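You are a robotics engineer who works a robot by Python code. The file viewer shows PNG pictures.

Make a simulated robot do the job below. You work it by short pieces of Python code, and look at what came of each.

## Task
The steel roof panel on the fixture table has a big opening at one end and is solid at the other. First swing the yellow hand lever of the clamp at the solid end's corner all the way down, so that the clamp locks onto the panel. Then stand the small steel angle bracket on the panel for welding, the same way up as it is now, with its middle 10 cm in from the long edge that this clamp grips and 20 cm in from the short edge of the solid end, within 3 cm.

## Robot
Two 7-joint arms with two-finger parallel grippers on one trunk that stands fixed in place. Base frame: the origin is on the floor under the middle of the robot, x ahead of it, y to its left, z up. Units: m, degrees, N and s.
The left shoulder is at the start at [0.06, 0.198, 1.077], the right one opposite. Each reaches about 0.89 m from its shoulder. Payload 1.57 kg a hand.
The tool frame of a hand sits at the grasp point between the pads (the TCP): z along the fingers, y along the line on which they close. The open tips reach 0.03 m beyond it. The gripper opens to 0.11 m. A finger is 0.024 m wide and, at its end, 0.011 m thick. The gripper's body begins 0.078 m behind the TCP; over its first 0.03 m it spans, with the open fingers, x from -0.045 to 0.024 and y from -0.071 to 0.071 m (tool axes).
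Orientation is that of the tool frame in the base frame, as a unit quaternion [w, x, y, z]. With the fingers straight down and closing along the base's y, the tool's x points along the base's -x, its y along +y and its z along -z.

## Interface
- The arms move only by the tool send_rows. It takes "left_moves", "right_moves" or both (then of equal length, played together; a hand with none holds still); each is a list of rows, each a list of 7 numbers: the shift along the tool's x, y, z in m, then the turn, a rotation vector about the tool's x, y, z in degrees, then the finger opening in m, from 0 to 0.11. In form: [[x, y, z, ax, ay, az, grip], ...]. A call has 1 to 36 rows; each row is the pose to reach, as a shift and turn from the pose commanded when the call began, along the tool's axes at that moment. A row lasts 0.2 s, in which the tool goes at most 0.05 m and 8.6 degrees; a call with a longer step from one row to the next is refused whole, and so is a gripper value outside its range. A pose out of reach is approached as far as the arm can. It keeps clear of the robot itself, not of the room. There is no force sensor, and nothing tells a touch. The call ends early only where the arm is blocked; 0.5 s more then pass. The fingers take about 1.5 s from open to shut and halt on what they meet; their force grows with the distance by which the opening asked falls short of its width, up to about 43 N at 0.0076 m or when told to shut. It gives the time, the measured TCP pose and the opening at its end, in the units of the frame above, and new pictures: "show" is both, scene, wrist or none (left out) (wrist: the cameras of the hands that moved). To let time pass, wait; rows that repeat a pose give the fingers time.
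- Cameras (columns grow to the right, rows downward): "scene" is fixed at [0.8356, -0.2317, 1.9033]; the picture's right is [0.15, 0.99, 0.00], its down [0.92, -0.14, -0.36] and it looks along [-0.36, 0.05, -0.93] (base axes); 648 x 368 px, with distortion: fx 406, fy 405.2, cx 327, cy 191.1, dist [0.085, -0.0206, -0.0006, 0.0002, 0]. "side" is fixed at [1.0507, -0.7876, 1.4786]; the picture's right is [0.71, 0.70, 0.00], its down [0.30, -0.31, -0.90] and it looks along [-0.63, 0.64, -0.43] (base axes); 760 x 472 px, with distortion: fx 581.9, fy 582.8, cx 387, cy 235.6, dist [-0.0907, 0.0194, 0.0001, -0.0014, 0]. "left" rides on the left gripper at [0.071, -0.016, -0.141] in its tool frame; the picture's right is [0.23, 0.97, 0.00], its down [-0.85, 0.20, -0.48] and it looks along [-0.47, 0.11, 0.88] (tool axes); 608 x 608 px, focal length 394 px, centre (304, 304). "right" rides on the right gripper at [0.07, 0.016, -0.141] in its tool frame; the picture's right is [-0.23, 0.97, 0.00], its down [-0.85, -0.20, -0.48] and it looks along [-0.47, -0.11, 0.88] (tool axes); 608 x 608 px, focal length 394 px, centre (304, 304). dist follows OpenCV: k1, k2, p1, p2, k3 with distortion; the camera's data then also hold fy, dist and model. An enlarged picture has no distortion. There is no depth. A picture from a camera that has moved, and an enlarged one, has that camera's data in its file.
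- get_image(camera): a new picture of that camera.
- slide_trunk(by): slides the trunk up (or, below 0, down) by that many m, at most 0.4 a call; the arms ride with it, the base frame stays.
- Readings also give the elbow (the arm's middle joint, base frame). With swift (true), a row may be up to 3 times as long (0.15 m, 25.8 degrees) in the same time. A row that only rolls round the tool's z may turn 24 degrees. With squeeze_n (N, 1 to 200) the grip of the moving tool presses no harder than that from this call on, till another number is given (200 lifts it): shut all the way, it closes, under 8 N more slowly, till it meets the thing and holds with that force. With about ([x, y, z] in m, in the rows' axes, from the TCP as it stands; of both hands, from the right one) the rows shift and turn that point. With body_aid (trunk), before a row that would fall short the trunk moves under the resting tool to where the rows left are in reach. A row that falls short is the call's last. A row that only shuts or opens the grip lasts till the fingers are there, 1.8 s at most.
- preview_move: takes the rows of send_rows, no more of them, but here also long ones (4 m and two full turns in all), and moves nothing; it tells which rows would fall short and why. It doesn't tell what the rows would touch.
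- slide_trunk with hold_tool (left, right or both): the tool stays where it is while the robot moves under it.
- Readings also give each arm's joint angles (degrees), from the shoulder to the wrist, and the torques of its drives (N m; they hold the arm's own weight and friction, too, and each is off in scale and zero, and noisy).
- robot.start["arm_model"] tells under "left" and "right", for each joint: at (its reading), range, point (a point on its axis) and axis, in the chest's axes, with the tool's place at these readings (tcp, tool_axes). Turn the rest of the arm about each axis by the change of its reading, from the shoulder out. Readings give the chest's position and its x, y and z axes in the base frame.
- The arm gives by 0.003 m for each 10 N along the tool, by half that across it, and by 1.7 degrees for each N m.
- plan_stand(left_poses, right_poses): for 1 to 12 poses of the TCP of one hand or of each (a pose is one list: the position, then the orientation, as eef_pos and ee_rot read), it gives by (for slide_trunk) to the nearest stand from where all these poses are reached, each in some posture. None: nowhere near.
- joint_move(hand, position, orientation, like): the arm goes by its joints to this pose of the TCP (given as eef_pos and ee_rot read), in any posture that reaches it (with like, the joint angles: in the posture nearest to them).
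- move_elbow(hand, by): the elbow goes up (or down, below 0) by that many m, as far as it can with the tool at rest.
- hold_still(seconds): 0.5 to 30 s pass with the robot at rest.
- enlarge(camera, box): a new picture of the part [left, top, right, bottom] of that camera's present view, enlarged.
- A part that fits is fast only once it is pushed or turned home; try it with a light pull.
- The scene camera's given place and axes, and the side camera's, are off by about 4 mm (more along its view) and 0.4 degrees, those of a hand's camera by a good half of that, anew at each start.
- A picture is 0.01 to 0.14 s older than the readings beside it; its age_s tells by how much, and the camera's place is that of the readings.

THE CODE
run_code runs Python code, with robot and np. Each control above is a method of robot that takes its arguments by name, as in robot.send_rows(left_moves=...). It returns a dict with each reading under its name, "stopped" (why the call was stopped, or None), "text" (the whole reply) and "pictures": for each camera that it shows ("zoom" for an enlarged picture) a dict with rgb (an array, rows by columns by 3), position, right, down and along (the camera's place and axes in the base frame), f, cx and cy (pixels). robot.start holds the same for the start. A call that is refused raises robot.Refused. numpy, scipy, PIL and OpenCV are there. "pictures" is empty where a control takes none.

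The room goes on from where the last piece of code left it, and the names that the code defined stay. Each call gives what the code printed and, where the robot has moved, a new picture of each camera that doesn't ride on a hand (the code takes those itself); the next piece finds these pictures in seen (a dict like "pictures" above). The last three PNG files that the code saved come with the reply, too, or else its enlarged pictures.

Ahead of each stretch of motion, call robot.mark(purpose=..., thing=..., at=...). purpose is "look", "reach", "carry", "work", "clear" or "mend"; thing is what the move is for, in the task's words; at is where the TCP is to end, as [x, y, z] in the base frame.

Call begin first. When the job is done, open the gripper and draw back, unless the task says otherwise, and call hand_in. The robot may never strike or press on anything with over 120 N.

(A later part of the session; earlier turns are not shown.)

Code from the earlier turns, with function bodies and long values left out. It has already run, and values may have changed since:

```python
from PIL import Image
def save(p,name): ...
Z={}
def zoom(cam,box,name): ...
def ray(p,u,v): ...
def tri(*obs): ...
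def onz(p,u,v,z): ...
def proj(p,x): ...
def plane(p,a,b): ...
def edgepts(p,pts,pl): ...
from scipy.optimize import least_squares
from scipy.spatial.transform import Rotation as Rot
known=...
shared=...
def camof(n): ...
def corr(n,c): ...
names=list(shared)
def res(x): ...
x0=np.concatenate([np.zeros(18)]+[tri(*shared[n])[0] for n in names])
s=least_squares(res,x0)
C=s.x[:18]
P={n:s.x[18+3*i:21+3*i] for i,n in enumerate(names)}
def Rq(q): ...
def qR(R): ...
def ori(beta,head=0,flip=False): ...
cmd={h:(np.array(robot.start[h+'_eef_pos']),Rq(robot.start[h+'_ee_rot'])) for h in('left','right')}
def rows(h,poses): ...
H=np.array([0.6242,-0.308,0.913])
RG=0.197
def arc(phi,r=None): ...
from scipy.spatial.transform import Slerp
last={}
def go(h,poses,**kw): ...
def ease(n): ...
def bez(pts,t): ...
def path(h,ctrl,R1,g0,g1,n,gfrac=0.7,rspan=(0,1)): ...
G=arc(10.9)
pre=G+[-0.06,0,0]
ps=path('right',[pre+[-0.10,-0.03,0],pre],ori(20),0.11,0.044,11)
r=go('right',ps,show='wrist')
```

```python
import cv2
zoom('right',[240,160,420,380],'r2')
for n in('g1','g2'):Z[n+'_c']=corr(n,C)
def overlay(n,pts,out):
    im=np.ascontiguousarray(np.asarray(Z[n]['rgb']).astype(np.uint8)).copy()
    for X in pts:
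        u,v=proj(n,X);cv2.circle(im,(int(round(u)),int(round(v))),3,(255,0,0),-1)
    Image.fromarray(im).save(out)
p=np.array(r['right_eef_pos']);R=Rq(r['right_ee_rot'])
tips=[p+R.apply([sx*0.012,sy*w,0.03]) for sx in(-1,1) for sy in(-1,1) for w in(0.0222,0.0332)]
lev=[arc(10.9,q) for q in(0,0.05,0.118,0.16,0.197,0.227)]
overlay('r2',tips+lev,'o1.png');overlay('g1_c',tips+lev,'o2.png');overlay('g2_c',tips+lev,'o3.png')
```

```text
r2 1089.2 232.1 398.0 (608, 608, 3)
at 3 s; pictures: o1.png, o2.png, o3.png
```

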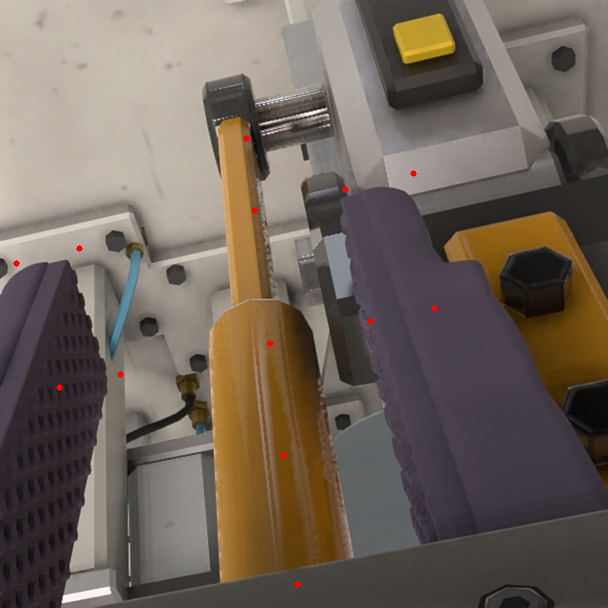

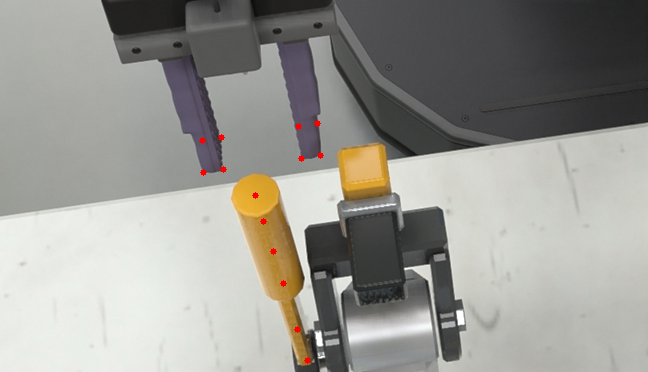

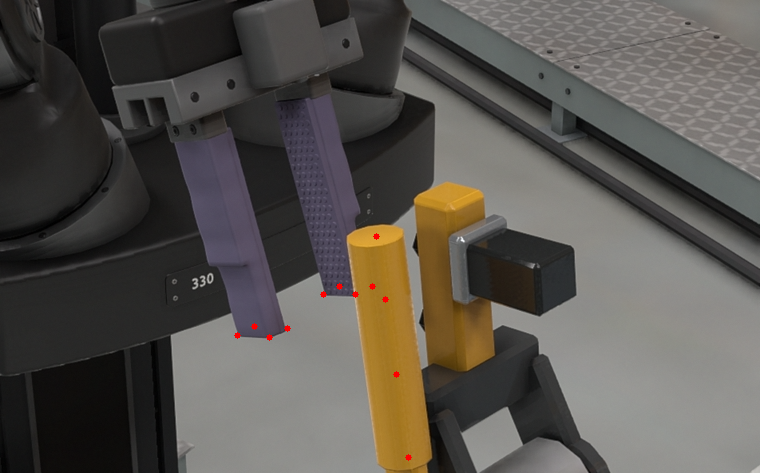

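```python
cmd['right']=(np.array(r['right_eef_pos']),cmd['right'][1])
H[1]=-0.3083;G=arc(10.9)
ps=path('right',[G],ori(20),0.044,0.044,4)
r=go('right',ps+[(G,ori(20),0.0)],squeeze_n=18)
robot.mark(purpose='work',thing='yellow hand lever',at=[float(a) for a in arc(26)])
if 0.018<r['right_gripper_width']<0.03:
    r=go('right',[(arc(f),ori(20),0.0) for f in (13,17,22,26)])
zoom('side',[310,170,530,420],'h1')
```

```text
t 6.4 stopped None pos [0.5878, -0.3089, 1.1062] err mm [ 0.9 -0.6 -0.2] rot err [ 0.   -0.04  0.  ] grip 0.0261
 q [34.5, 16.4, 40.7, 84.8, -33.9, 65.5, 9.4] tau [-4.44, -13.41, 5.8, -7.25, -0.42, -0.66, 0.08] elbow [0.1705, -0.3397, 1.3305] chest [0.0038, -0.0001, 1.0766]
t 7.5 stopped None pos [0.5416, -0.308, 1.0929] err mm [3.8 0.3 2.8] rot err [ 0.  -1.2  0. ] grip 0.0262
 q [40.5, 5.0, 40.0, 98.9, -25.8, 56.9, 5.4] tau [-3.63, -8.98, 4.39, -4.63, 0.21, 1.31, 0.1] elbow [0.118, -0.3202, 1.3583] chest [0.004, -0.0003, 1.0766]
h1 1087.2 316.8 123.2 (473, 760, 3)
at 8 s; pictures: scene, side, h1.png
```

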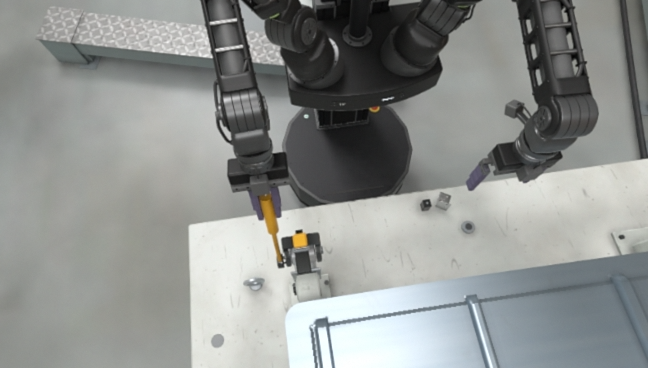

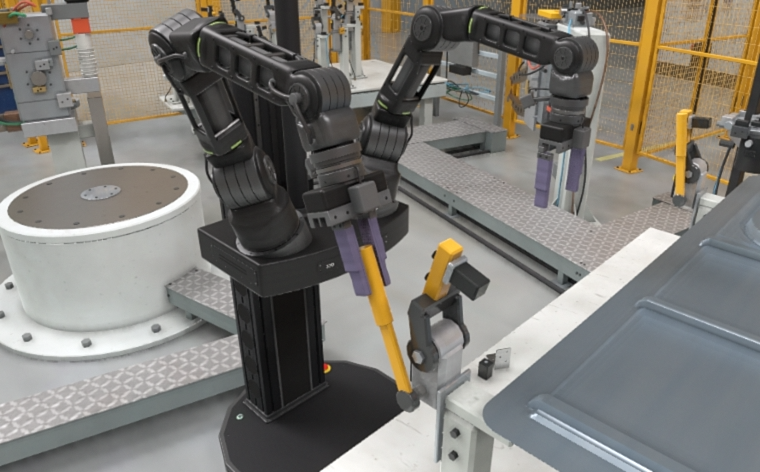

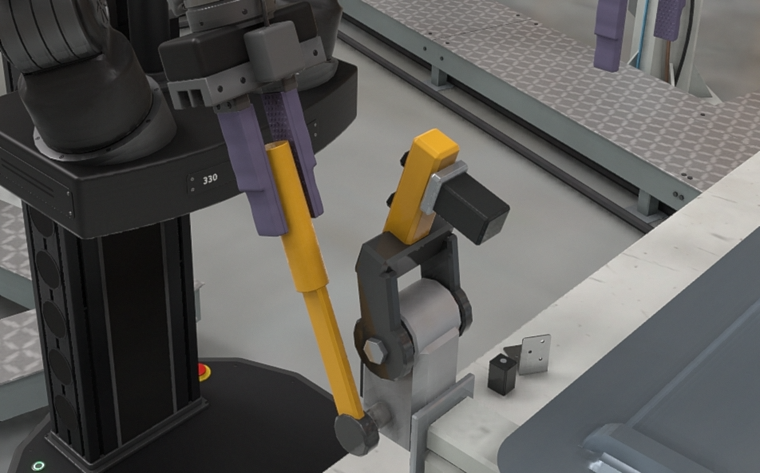

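```python
def ony(n,u,v,y):
    p=corr(n,C) if n in Z else None;o,d=ray(p,u,v);return o+d*(y-o[1])/d[1]
def ang(X,c=None):
    d=X-(H if c is None else c);return round(float(np.degrees(np.arctan2(-d[0],d[2]))),1),round(float(np.hypot(d[0],d[2])),4)
T=ony('h1',277,146,-0.308);print(T,ang(T),'tcp',ang(np.array(r['right_eef_pos'])))
A0=ony('a3',366,126,-0.297);print('pivot',A0)
print(ang(ony('h1',437,139,-0.25),A0),ang(P['armtop'],A0))
rr=robot.get_image(camera='right');Z['r3']=rr['pictures']['right'];save(Z['r3'],'r3.png')
zoom('side',[320,215,420,335],'h2')
```

```text
[ 0.5378139  -0.308       1.12346738] (22.3, 0.2275) tcp (24.7, 0.198)
pivot [ 0.62631558 -0.297       0.98243576]
(-4.1, 0.1615) (19.5, 0.16)
h2 2288.3 447.0 80.8 (473, 760, 3)
at 8 s; pictures: r3.png, h2.png
```

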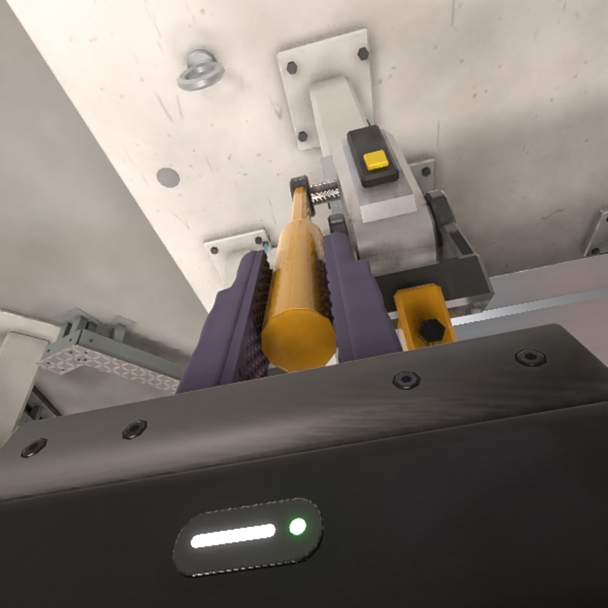

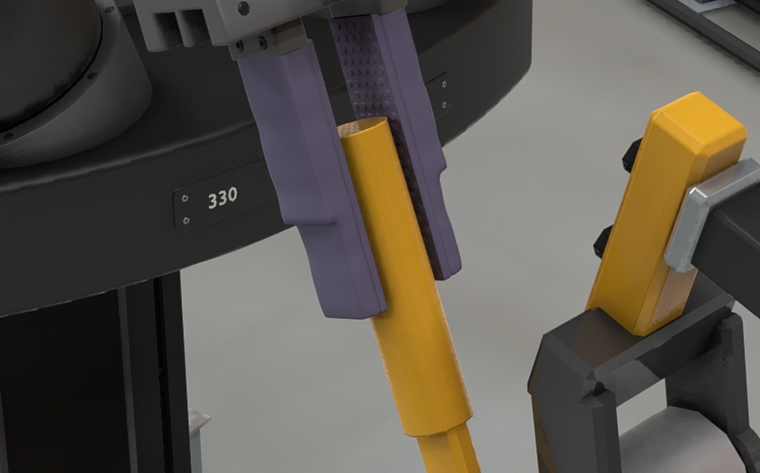

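```python
def inhand(X,r,h='right'):
    return Rq(r[h+'_ee_rot']).inv().apply(X-np.array(r[h+'_eef_pos'])).round(4)
T=ony('h2',362,127,-0.308);print('E',ang(T),inhand(T,r))
RP=0.213;OFF=np.array([0.010,0,-0.010])   # point of the handle, and where it sits in the hand
def hold(phi,beta,g=0.0,rp=None,off=None):
    R=ori(beta);return (arc(phi,RP if rp is None else rp)-R.apply(OFF if off is None else off),R,g)
tg=hold(22.3,8,0.033);print(tg[0])
print(robot.preview_move(right_moves=rows('right',[tg]+[hold(f,max(8,f-75)) for f in range(35,136,10)]))['text'])
robot.mark(purpose='mend',thing='yellow hand lever',at=[float(a) for a in tg[0]])
p0,R0=cmd['right'];pm=np.array(r['right_eef_pos'])
ps=[(p0*0.3+pm*0.7,R0,0.033),(pm,R0,0.033),(pm,R0,0.033)]
sl=Slerp([0,1],Rot.concatenate([R0,tg[1]]))
ps+=[(pm+(tg[0]-pm)*s,sl(s),0.033) for s in (0.3,0.7,1.0)]
r=go('right',ps)
zoom('side',[320,215,420,335],'h3');zoom('side',[310,170,530,420],'h4')
```

```text
E (22.4, 0.2282) [-0.0071  0.     -0.0305]
[ 0.55467025 -0.3083      1.10155872]
every row is in reach
t 9.7 stopped None pos [0.5552, -0.3085, 1.101] err mm [ 0.5 -0.2 -0.6] rot err [0.23 0.2  0.02] grip 0.0344
 q [31.1, 20.2, 39.6, 78.8, -33.7, 80.5, 8.9] tau [-4.83, -13.58, 6.23, -6.36, -0.04, -0.2, 0.08] elbow [0.1874, -0.3411, 1.3221] chest [0.0039, -0.0003, 1.0766]
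h3 2288.3 447.0 80.8 (473, 760, 3)
h4 1087.2 316.8 123.2 (473, 760, 3)
at 10 s; pictures: scene, side, h3.png, h4.png
```

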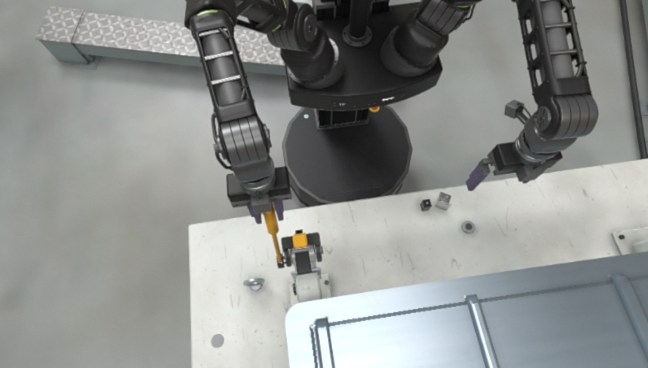

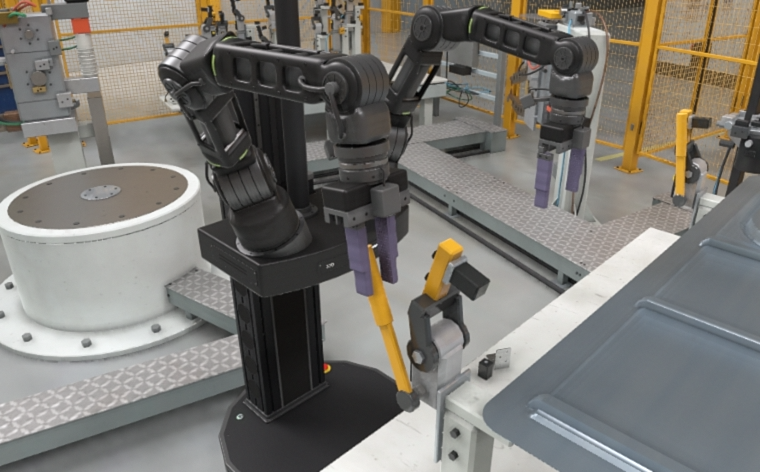

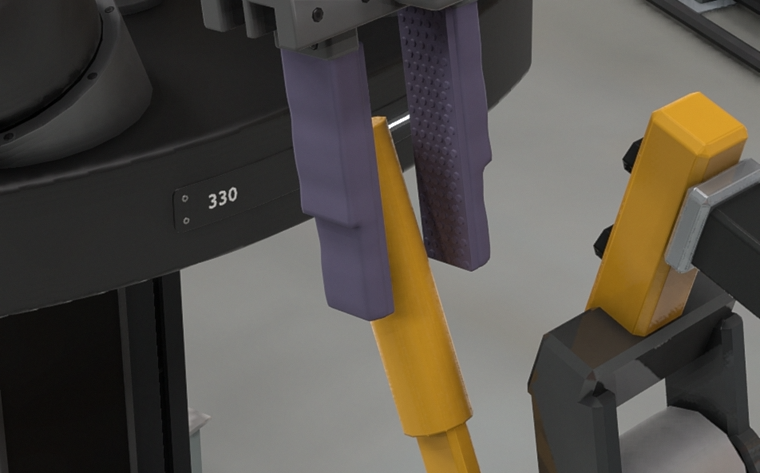

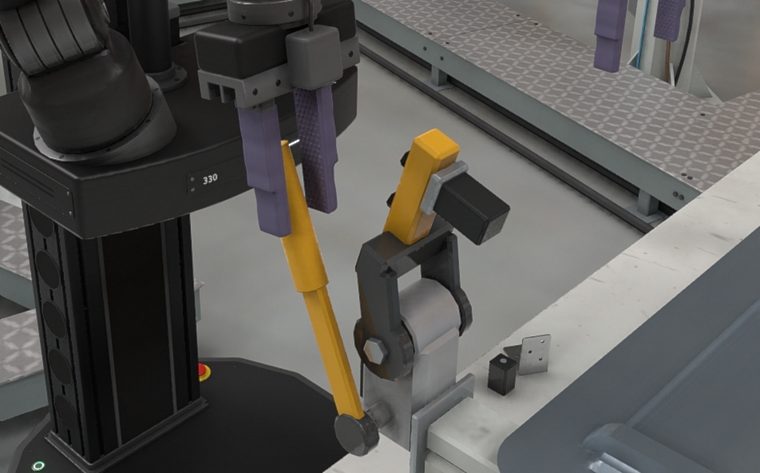

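```python
robot.mark(purpose='work',thing='yellow hand lever',at=[float(a) for a in hold(56,10)[0]])
ps=[hold(22.3,8)]+[hold(f,8+2*(f-22.3)/33.7) for f in (25,30,36,42,48,53,56)]
r=go('right',ps,squeeze_n=28)
zoom('side',[280,230,560,440],'i1');zoom('scene',[230,170,370,330],'i2')
```

```text
t 12.1 stopped None pos [0.4657, -0.3083, 1.0236] err mm [ 6.5  0.  -0.4] rot err [ 0.   -1.25  0.  ] grip 0.0258
 q [42.3, -0.7, 35.9, 113.3, -21.8, 55.1, 2.2] tau [-3.05, -9.29, 3.4, -4.06, 0.12, 3.01, 0.11] elbow [0.0949, -0.3064, 1.3655] chest [0.0035, -0.0001, 1.0763]
i1 1285.9 304.4 12.4 (473, 760, 3)
i2 950.2 386.6 49.3 (372, 648, 3)
at 12 s; pictures: scene, side, i1.png, i2.png
```

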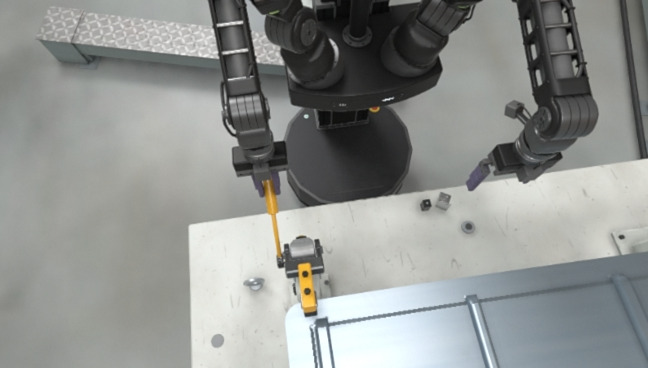

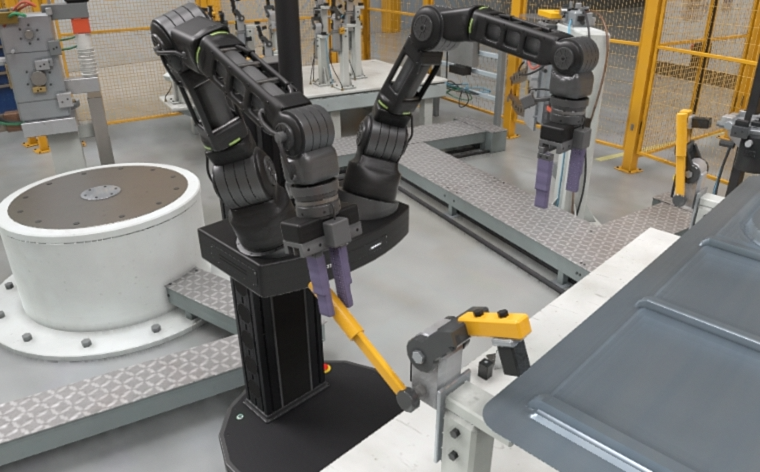

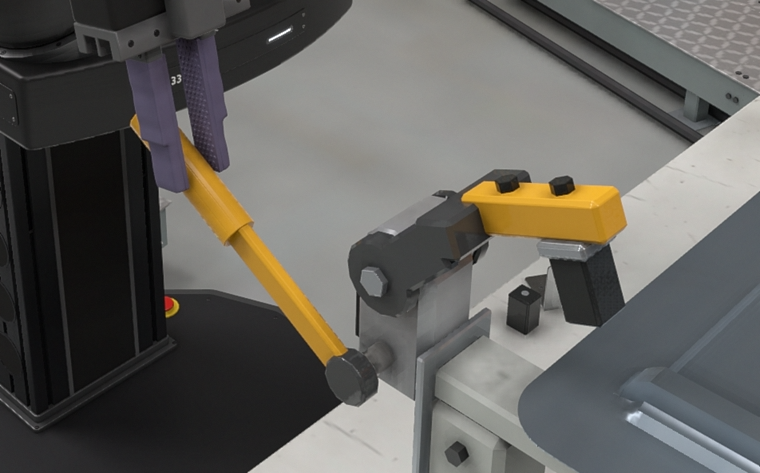

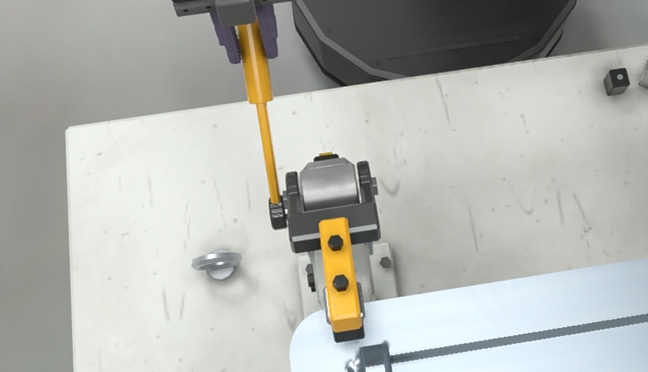

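```python
B=ony('i1',236,226,-0.308);print('collar',ang(B));T=ony('i1',140,119,-0.308);print('end',ang(T),inhand(T,r))
print('arm end',ang(ony('i1',616,211,-0.25),A0))
phi=ang(B)[0]
for q in(0.19,0.2,0.213,0.227):print(q,inhand(arc(phi,q),r))
print('pad corner',ony('i1',599,326,-0.2625),ony('i1',566,320,-0.2625))
zoom('side',[295,255,385,345],'i3')
```

```text
collar (61.2, 0.1263)
end (63.7, 0.2337) [ 0.0514  0.0003 -0.0031]
arm end (-55.0, 0.1638)
0.19 [0.0116 0.     0.0171]
0.2 [0.0192 0.     0.0107]
0.213 [0.0292 0.     0.0023]
0.227 [ 0.0399  0.     -0.0067]
pad corner [ 0.76567756 -0.2625      1.00754893] [ 0.74446263 -0.2625      0.99968644]
i3 3041.0 626.5 -101.3 (473, 760, 3)
at 12 s; pictures: i3.png
```

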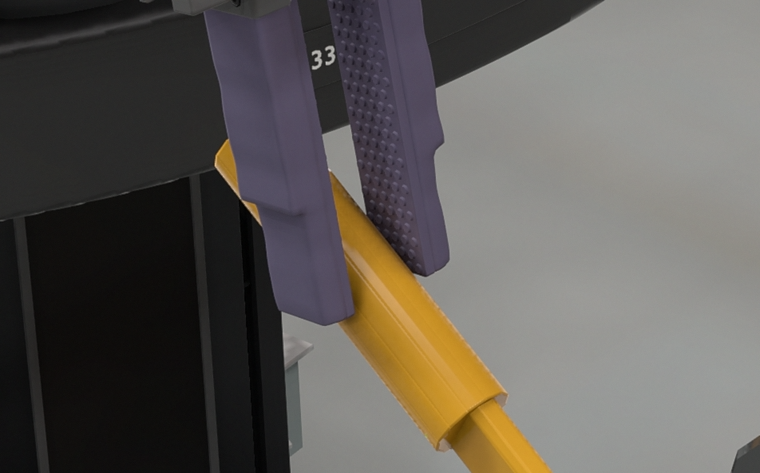

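```python
for n in('i1','i2','i3'):Z[n+'_c']=corr(n,C)
def tipsof(r,h='right'):
    p=np.array(r[h+'_eef_pos']);R=Rq(r[h+'_ee_rot']);w=r[h+'_gripper_width']/2
    return [p+R.apply([sx*0.012,sy*ww,0.03]) for sx in(-1,1) for sy in(-1,1) for ww in(w,w+0.011)]
lev=[arc(56,q) for q in(0,0.05,0.118,0.16,0.197,0.227)]+[arc(61,q) for q in(0.118,0.16,0.197,0.227)]
for n in('i1','i2','i3'):overlay(n+'_c',tipsof(r)+lev,'o'+n+'.png')
print(tri(('i2_c',260,97),('i1_c',238,232)))
```

```text
(array([ 0.514 , -0.308 ,  0.9696]), [0.001, 0.001])
at 12 s; pictures: oi1.png, oi2.png, oi3.png
```

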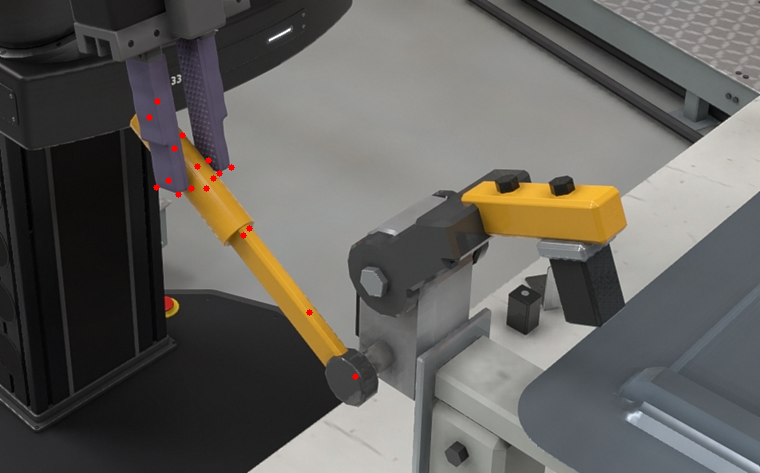

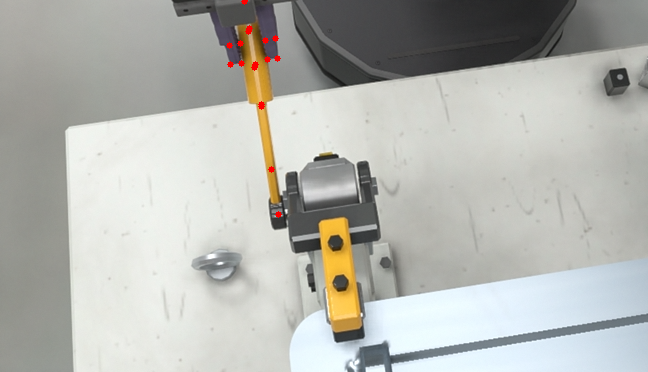

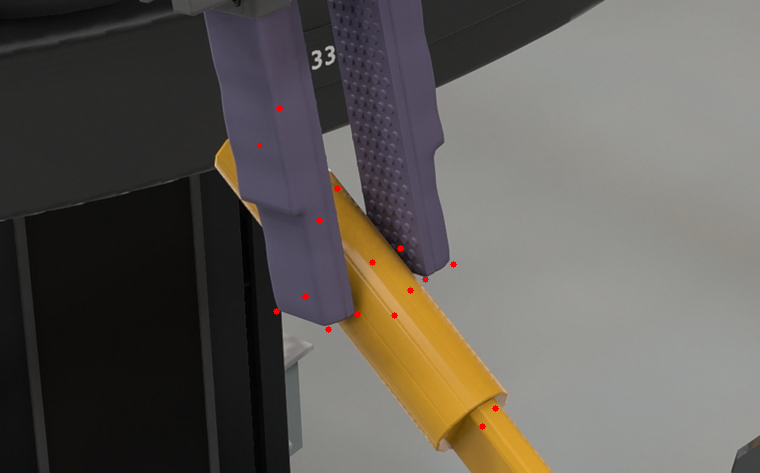

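```python
TIP=np.array([0,0,0.03])
def hold2(phi,beta,rp=0.1725): return hold(phi,beta,0.0,rp,TIP)
print(hold2(62,11)[0])
print(robot.preview_move(right_moves=rows('right',[hold2(f,b) for f,b in[(70,19),(80,29),(90,39),(100,44),(110,48),(120,52),(130,56),(140,60),(150,68)]]))['text'])
robot.mark(purpose='work',thing='yellow hand lever',at=[float(a) for a in hold2(92,41)[0]])
r=go('right',[hold2(f,f-51) for f in (65,70,76,82,88,92)])
zoom('side',[270,270,560,472],'j1');zoom('scene',[230,170,370,330],'j2')
```

```text
[ 0.46616727 -0.3083      1.02343266]
right hand would fall short: row 3, 4, 5, 6, 7, 8, 9 (row 3: joint 4 at its end (1 is at the shoulder); short by 0.004 m and 1.0 degrees; another posture of the arm reaches the last pose; with body_aid the robot looks for a place from which the rows are in reach)
t 13.7 stopped None pos [0.4306, -0.3084, 0.9401] err mm [-1.5 -0.1 10.5] rot err [0.11 2.83 0.04] grip 0.0258
 q [31.2, -10.3, 9.8, 147.2, -5.0, 0.6, -22.8] tau [-2.06, -5.96, 4.82, -7.5, -0.06, -1.75, 0.07] elbow [0.0448, -0.2879, 1.3708] chest [-0.0003, -0.0003, 1.0765]
time_s: 13.7
left_eef_pos: [0.5469, 0.1989, 1.0855]
left_ee_rot: [-0.001, 0.0, 1.0, 0.0]
left_gripper_width: 0.1098
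left_joint angles: [-33.0, 27.4, -33.1, 76.8, -5.6, 80.8, 3.8]
left_joint torques: [-5.46, -11.15, 0.66, -6.9, -0.02, 0.07, -0.04]
left_elbow: [0.2118, 0.2175, 1.3462]
right_eef_pos: [0.4306, -0.3084, 0.9401]
right_ee_rot: [0.327, 0.0, 0.945, 0.001]
right_gripper_width: 0.0258
right_joint angles: [31.2, -10.3, 9.8, 147.2, -5.0, 0.6, -22.8]
right_joint torques: [-2.06, -5.96, 4.82, -7.5, -0.06, -1.75, 0.07]
right_elbow: [0.0448, -0.2879, 1.3708]
right hand out of reach, approached as far as the arm can: row 6 (row 6: joint 4 at its end (1 is at the shoulder); short by 0.009 m and 3.0 degrees)
right joints allow a turn about the tool's z of: [280.0, -230.0]
trunk travel left (down, up): [-0.525, 0.065]
chest position: [-0.0003, -0.0003, 1.0765]
chest axes: [[1.0, 0.0001, -0.0004], [-0.0001, 1.0, 0.0002], [0.0004, -0.0002, 1.0]]
j1 1326.8 313.2 -78.5 (473, 760, 3)
j2 950.2 386.6 49.3 (372, 648, 3)
at 14 s; pictures: scene, side, j1.png, j2.png
```

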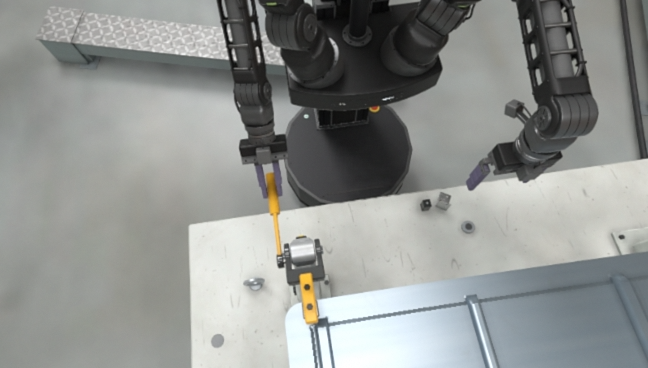

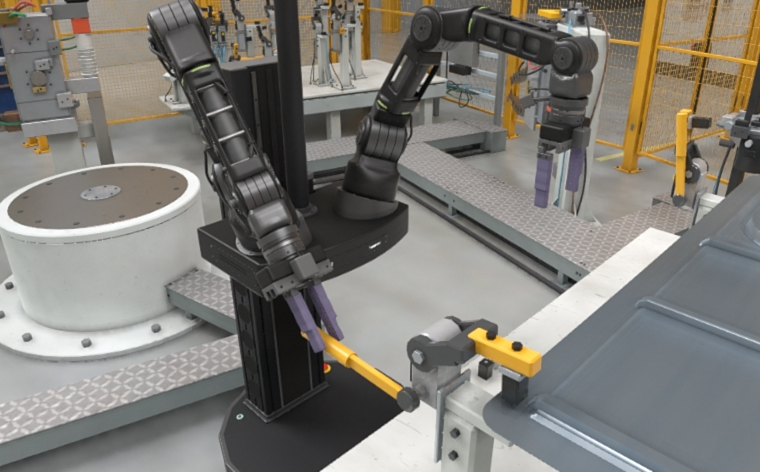

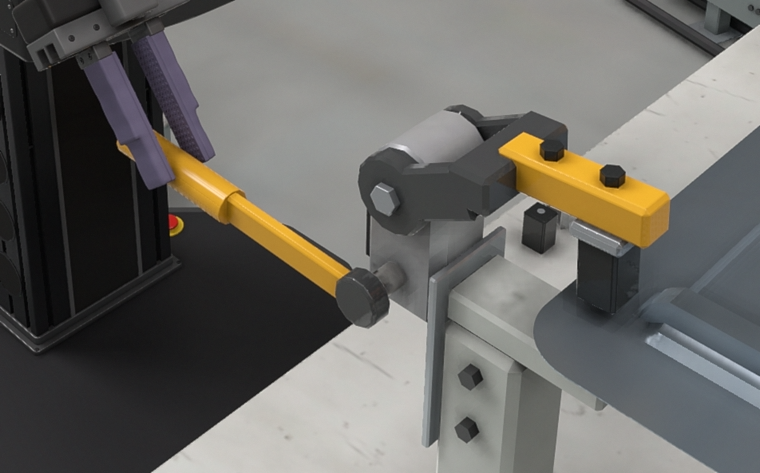

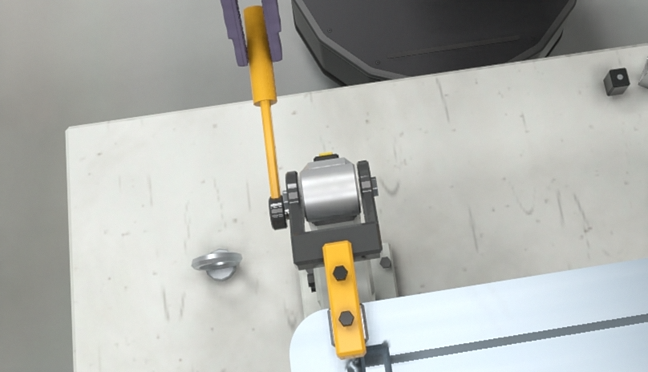

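```python
cmd['right']=(np.array(r['right_eef_pos']),Rq(r['right_ee_rot']))
B=ony('j1',230,205,-0.308);print('collar',ang(B));phi=ang(B)[0]
for q in(0.16,0.17,0.18,0.19,0.2,0.227):print(q,inhand(arc(phi,q),r))
print('arm end',ang(ony('j1',656,220,-0.25),A0))
print('pad corner',ony('j1',612,313,-0.2625),ony('j1',578,295,-0.2625))
print('arm top edge',ony('j1',642,220,-0.2625),ony('j1',500,150,-0.2625))
zoom('side',[480,350,560,420],'j3');zoom('side',[280,290,380,380],'j4')
for b in (15,20,25,30):
  print(b,robot.preview_move(right_moves=rows('right',[hold2(f,bb) for f,bb in[(92,33),(96,max(b,27)),(100,b),(110,b+5),(120,b+12),(130,b+20),(140,b+30),(150,b+40)]]))['text'])
```

```text
collar (89.1, 0.1254)
0.16 [-0.0112  0.      0.0401]
0.17 [-0.0035  0.      0.0338]
0.18 [0.0043 0.     0.0275]
0.19 [0.0121 0.0001 0.0212]
0.2 [0.0198 0.0001 0.0149]
0.227 [ 0.0408  0.0001 -0.0021]
arm end (-74.4, 0.1595)
pad corner [ 0.767671   -0.2625      0.96105104] [ 0.74513307 -0.2625      0.9600281 ]
arm top edge [ 0.77828031 -0.2625      1.03149762] [ 0.68442861 -0.2625      1.02961213]
j3 3796.7 -500.7 -750.1 (473, 760, 3)
j4 3023.8 678.2 -282.5 (473, 760, 3)
15 every row is in reach
20 every row is in reach
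25 every row is in reach
30 right hand would fall short: row 6, 7, 8 (row 6: joint 1, 2, 4 at its end (1 is at the shoulder); short by 0.026 m and 7.0 degrees; another posture of the arm reaches the last pose; with body_aid the robot looks for a place from which the rows are in reach)
at 14 s; pictures: scene, side, j3.png, j4.png
```

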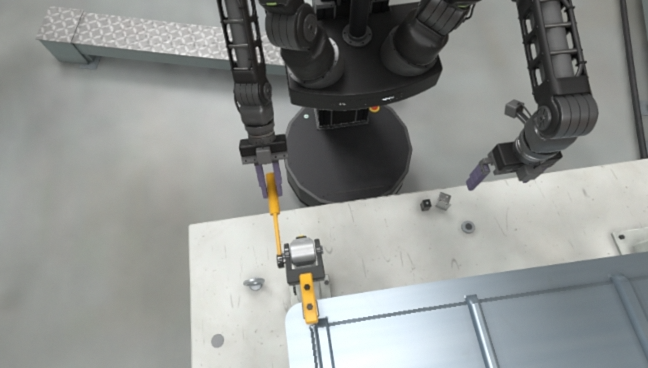

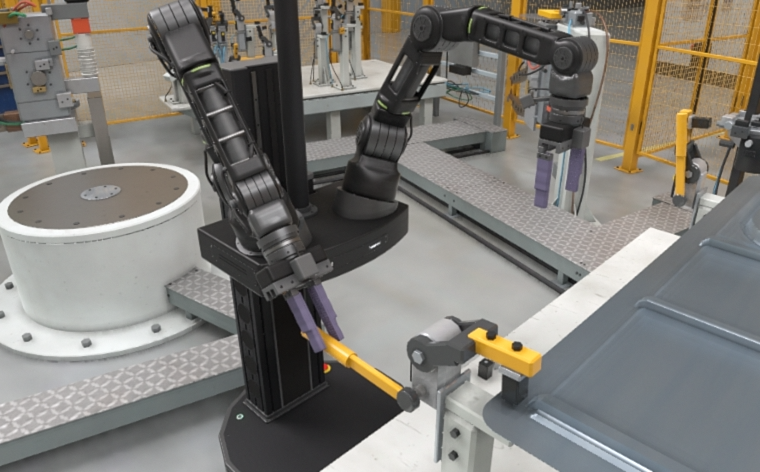

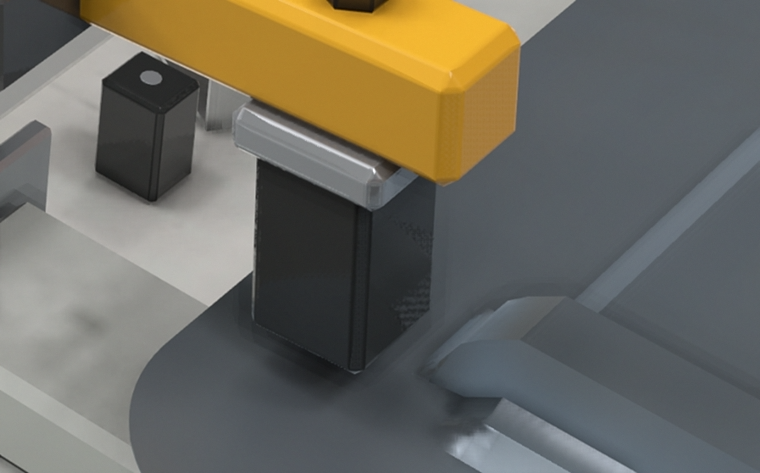

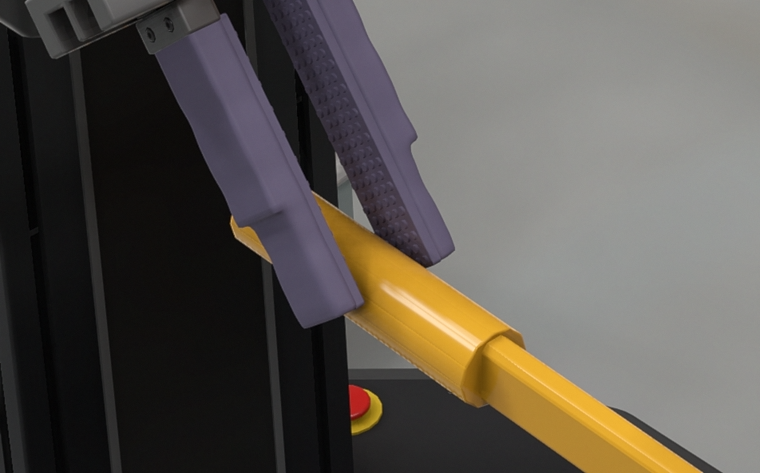

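```python
OFF3=np.array([0.010,0,0.0228])
def hold3(phi,beta,g=0.019): return hold(phi,beta,g,0.1875,OFF3)
print(hold3(89.1,38.2)[0],cmd['right'][0])
ps=[hold3(f,b) for f,b in [(91,37),(94,35),(97,33),(100,31),(102,30)]]
pv=robot.preview_move(right_moves=rows('right',ps))['text'];print(pv)
if 'every row' in pv:
    robot.mark(purpose='work',thing='yellow hand lever',at=[float(a) for a in ps[-1][0]])
    r=go('right',ps)
    zoom('side',[270,290,560,472],'k1');zoom('side',[480,350,560,420],'k2');zoom('side',[280,320,380,410],'k3')
```

```text
[ 0.43048199 -0.3083      0.94004674] [ 0.4306 -0.3084  0.9401]
every row is in reach
t 15.2 stopped None pos [0.4401, -0.3075, 0.8973] err mm [ 2.   0.8 -1.5] rot err [ 0.36 -0.27 -0.02] grip 0.0258
 q [116.6, -5.3, 95.4, 141.4, -16.9, 3.1, -8.4] tau [-3.53, -1.32, 3.46, -8.46, 0.05, -1.95, 0.09] elbow [0.1074, -0.2935, 1.3683] chest [-0.0004, -0.0002, 1.0765]
k1 1468.3 306.1 -137.3 (473, 760, 3)
k2 3796.7 -500.7 -750.1 (473, 760, 3)
k3 3004.0 676.6 -436.0 (473, 760, 3)
at 15 s; pictures: scene, side, k1.png, k2.png, k3.png
```

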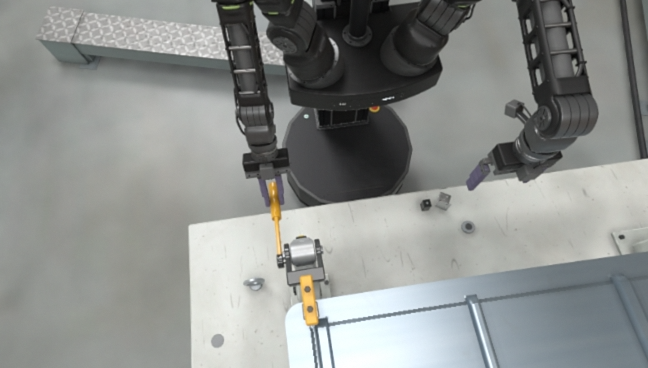

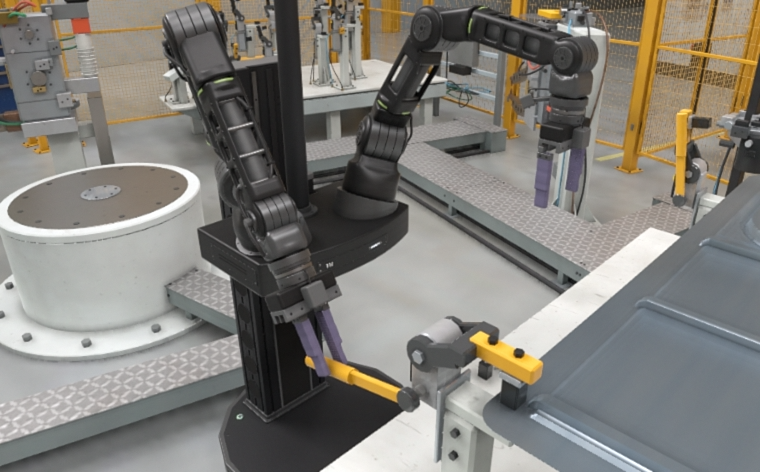

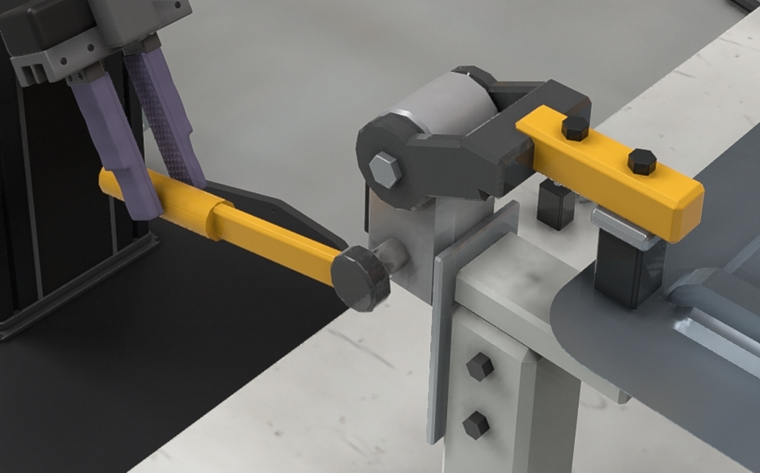

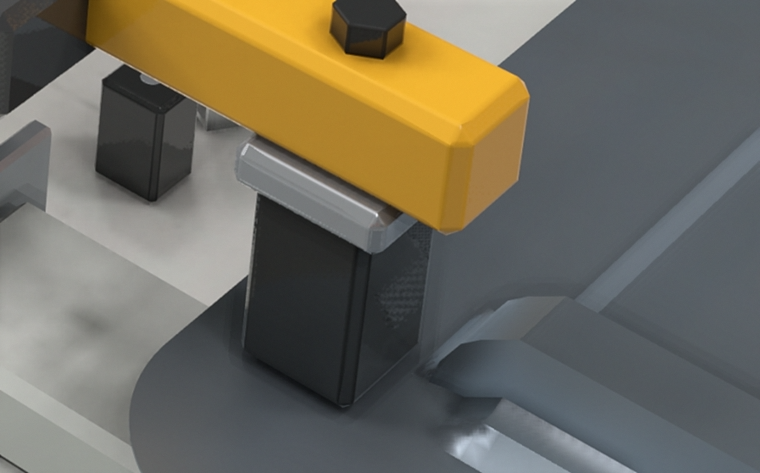

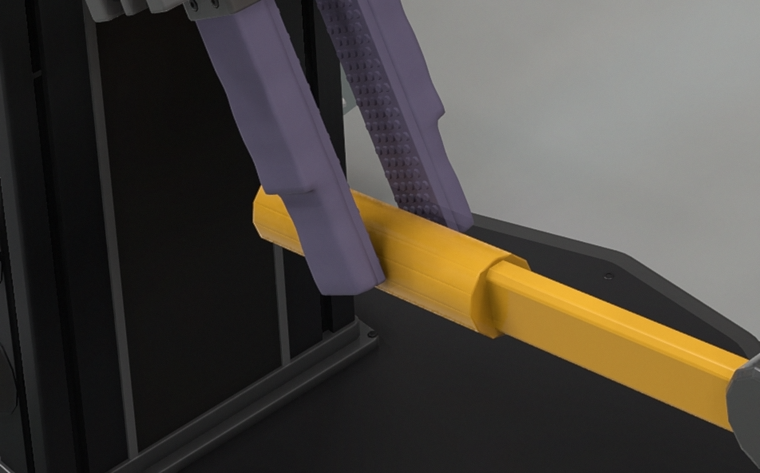

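```python
B=ony('k3',500,296,-0.308);print('collar',ang(B));phi=ang(B)[0]
for q in(0.17,0.18,0.19,0.2):print(q,inhand(arc(phi,q),r))
print('pad corner',ony('k2',344,407,-0.2625),ony('j3',354,373,-0.2625))
ps=[hold3(f,b) for f,b in [(104,30),(107,30),(110,30),(113,30)]]
pv=robot.preview_move(right_moves=rows('right',ps))['text'];print(pv)
if 'every row' in pv:
    robot.mark(purpose='work',thing='yellow hand lever',at=[float(a) for a in ps[-1][0]])
    r=go('right',ps)
    zoom('side',[270,290,560,472],'k4');zoom('side',[480,350,560,420],'k5');zoom('side',[290,340,390,430],'k6')
```

```text
collar (103.8, 0.1249)
0.17 [-0.0039 -0.001   0.031 ]
0.18 [ 0.0057 -0.001   0.0282]
0.19 [ 0.0153 -0.001   0.0254]
0.2 [ 0.0249 -0.001   0.0225]
pad corner [ 0.76644632 -0.2625      0.95093206] [ 0.76767567 -0.2625      0.96034662]
every row is in reach
t 19.5 stopped None pos [0.4489, -0.3082, 0.8695] err mm [0.  0.1 5. ] rot err [ 0.   -0.02  0.  ] grip 0.0256
 q [124.2, -47.9, 92.9, 139.8, 102.7, 37.8, -108.8] tau [-4.33, 1.72, 0.99, -1.2, 0.12, -0.44, 0.09] elbow [0.2163, -0.1116, 1.3284] chest [-0.0008, 0.001, 1.0775]
k4 1468.3 306.1 -137.3 (473, 760, 3)
k5 3796.7 -500.7 -750.1 (473, 760, 3)
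k6 2989.9 623.9 -537.1 (473, 760, 3)
at 20 s; pictures: scene, side, k4.png, k5.png, k6.png
```

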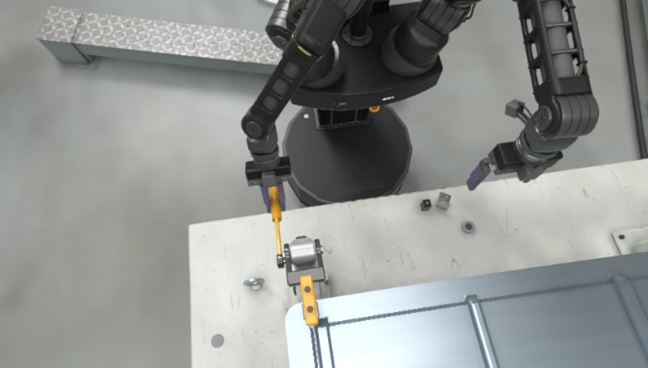

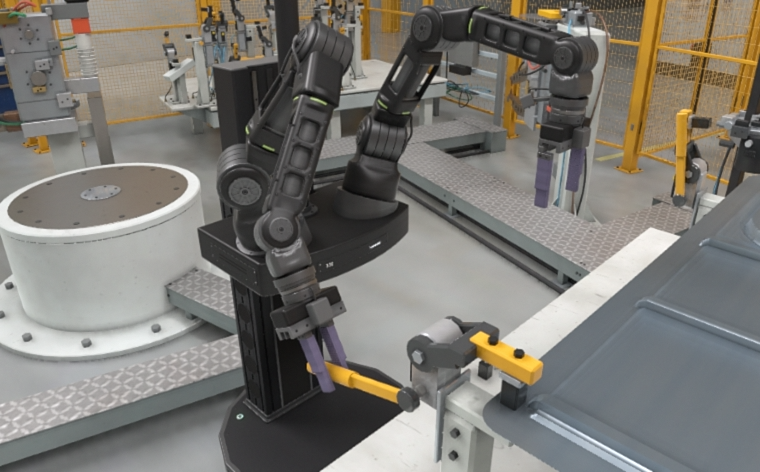

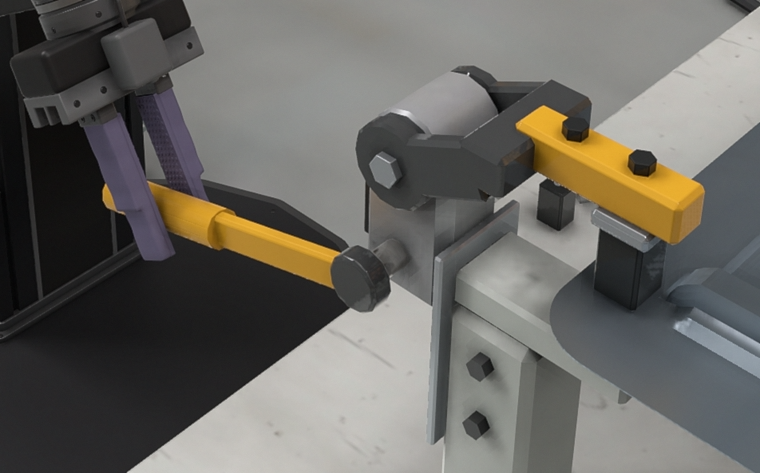

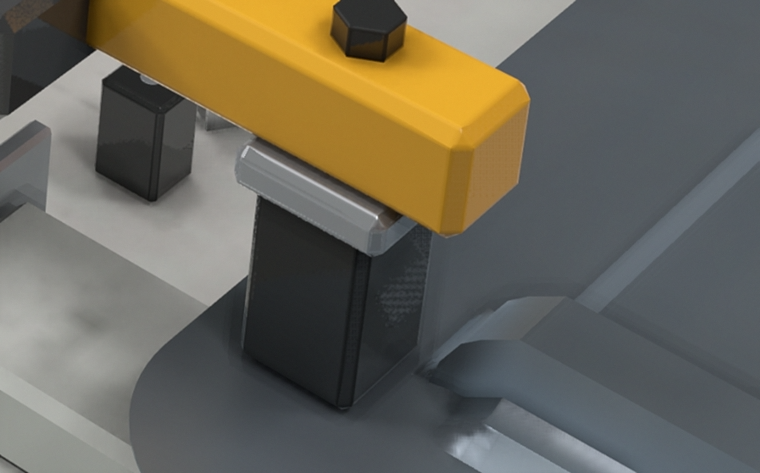

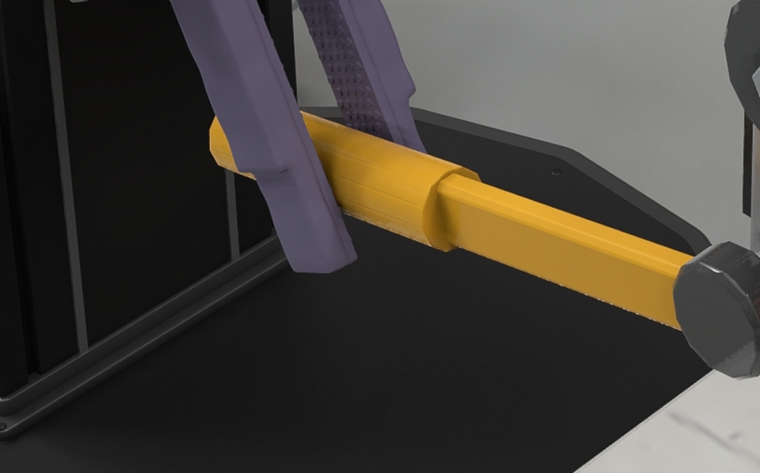

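```python
B=ony('k6',447,208,-0.308);print('collar',ang(B));phi=ang(B)[0]
for q in(0.17,0.18,0.19,0.2):print(q,inhand(arc(phi,q),r))
AM=robot.start['arm_model']
def fk(h,q,r):
    m=AM[h];R=Rot.identity();t=np.zeros(3);ax=[];pt=[]
    for i in range(7):
        a=R.apply(m['axis'][i]);p=R.apply(m['point'][i])+t;ax.append(a);pt.append(p)
        Q=Rot.from_rotvec(a/np.linalg.norm(a)*np.radians(q[i]-m['at'][i]));R=Q*R;t=Q.apply(t-p)+p
    c=np.array(r['chest position'])
    return R.apply(m['tcp'])+t+c,np.array(ax),np.array(pt)+c
tcp,ax,pt=fk('right',r['right_joint angles'],r);print(tcp.round(4));print(pt.round(3))
J=np.array([np.cross(a,tcp-p) for a,p in zip(ax,pt)]);print((J@np.array([0.3,0,-0.95])).round(3))
for b in (20,25,30):
  print(b,robot.preview_move(right_moves=rows('right',[hold3(f,bb) for f,bb in[(116,(b+30)/2),(120,b),(130,b+3),(140,b+6),(150,b+10)]]))['text'])
```

```text
collar (106.7, 0.1275)
0.17 [-0.0081 -0.0001  0.0109]
0.18 [ 0.0016 -0.0001  0.0086]
0.19 [ 0.0113 -0.0001  0.0063]
0.2 [ 0.0211 -0.0001  0.004 ]
[ 0.4481 -0.3071  0.8707]
[[ 0.058 -0.142  0.927]
 [ 0.058 -0.197  1.078]
 [ 0.096 -0.165  1.156]
 [ 0.216 -0.107  1.329]
 [ 0.274 -0.175  1.259]
 [ 0.326 -0.307  1.081]
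 [ 0.361 -0.307  1.02 ]]
[ 0.075 -0.082  0.179  0.1   -0.031 -0.017 -0.   ]
20 right hand would fall short: row 3, 4, 5 (row 3: joint 1 at its end (1 is at the shoulder); short by 0.022 m and 2.0 degrees; another posture of the arm reaches the last pose; with body_aid the robot looks for a place from which the rows are in reach)
25 right hand would fall short: row 3, 4, 5 (row 3: joint 1, 2 at its end (1 is at the shoulder); short by 0.018 m and 2.0 degrees; another posture of the arm reaches the last pose; with body_aid the robot looks for a place from which the rows are in reach)
30 right hand would fall short: row 3, 4, 5 (row 3: joint 1, 2 at its end (1 is at the shoulder); short by 0.016 m and 1.0 degrees; another posture of the arm reaches the last pose; with body_aid the robot looks for a place from which the rows are in reach)
at 20 s; pictures: scene, side
```

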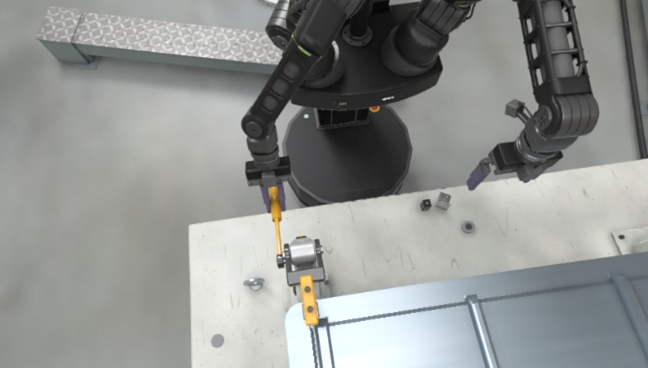

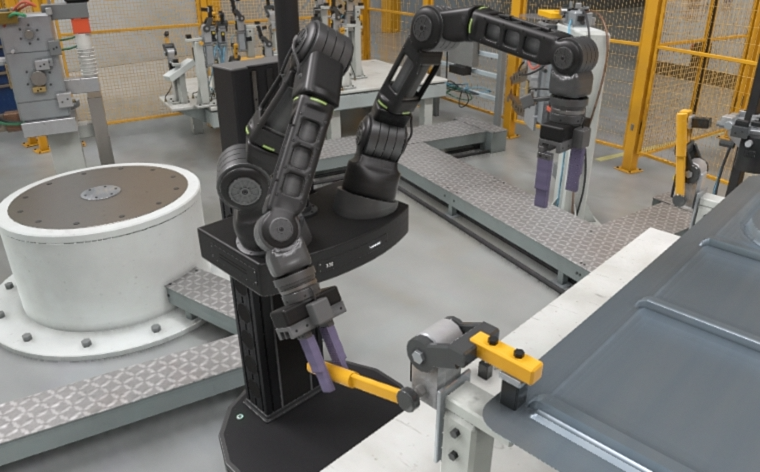

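```python
OFF4=np.array([0.0,0,0.004])
def hold4(phi,beta,g=0.0): return hold(phi,beta,g,0.180,OFF4)
print(hold4(106.7,30)[0],cmd['right'][0],r['right_eef_pos'])
ps=[(cmd['right'][0],cmd['right'][1],0.0)]+[hold4(f,b) for f,b in [(109,30),(111.5,30),(114,30),(116.5,30),(118,30)]]
pv=robot.preview_move(right_moves=rows('right',ps))['text'];print(pv)
if 'every row' in pv:
    robot.mark(purpose='work',thing='yellow hand lever',at=[float(a) for a in ps[-1][0]])
    r=go('right',ps,squeeze_n=200)
    zoom('side',[270,290,560,472],'m1');zoom('side',[480,350,560,420],'m2');zoom('side',[290,340,390,430],'m3')
```

```text
[ 0.44979195 -0.3083      0.86473921] [ 0.44886559 -0.3083      0.86448329] [0.4489, -0.3082, 0.8695]
every row is in reach
t 21.4 stopped stopped in row 6 (right hand): the arm was blocked; the commanded pose is now the measured one pos [0.4583, -0.3079, 0.8459] err mm [-5.   0.4 13.9] rot err [-0.3  -0.27 -0.2 ] grip 0.026
 q [127.3, -67.9, 92.5, 138.6, 112.0, 53.8, -105.4] tau [-2.56, 7.97, -6.04, -6.08, 1.51, -0.5, 0.02] elbow [0.2634, -0.0449, 1.2576] chest [0.0013, 0.0009, 1.0764]
m1 1468.3 306.1 -137.3 (473, 760, 3)
m2 3796.7 -500.7 -750.1 (473, 760, 3)
m3 2989.9 623.9 -537.1 (473, 760, 3)
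at 21 s; pictures: scene, side, m1.png, m2.png, m3.png
```

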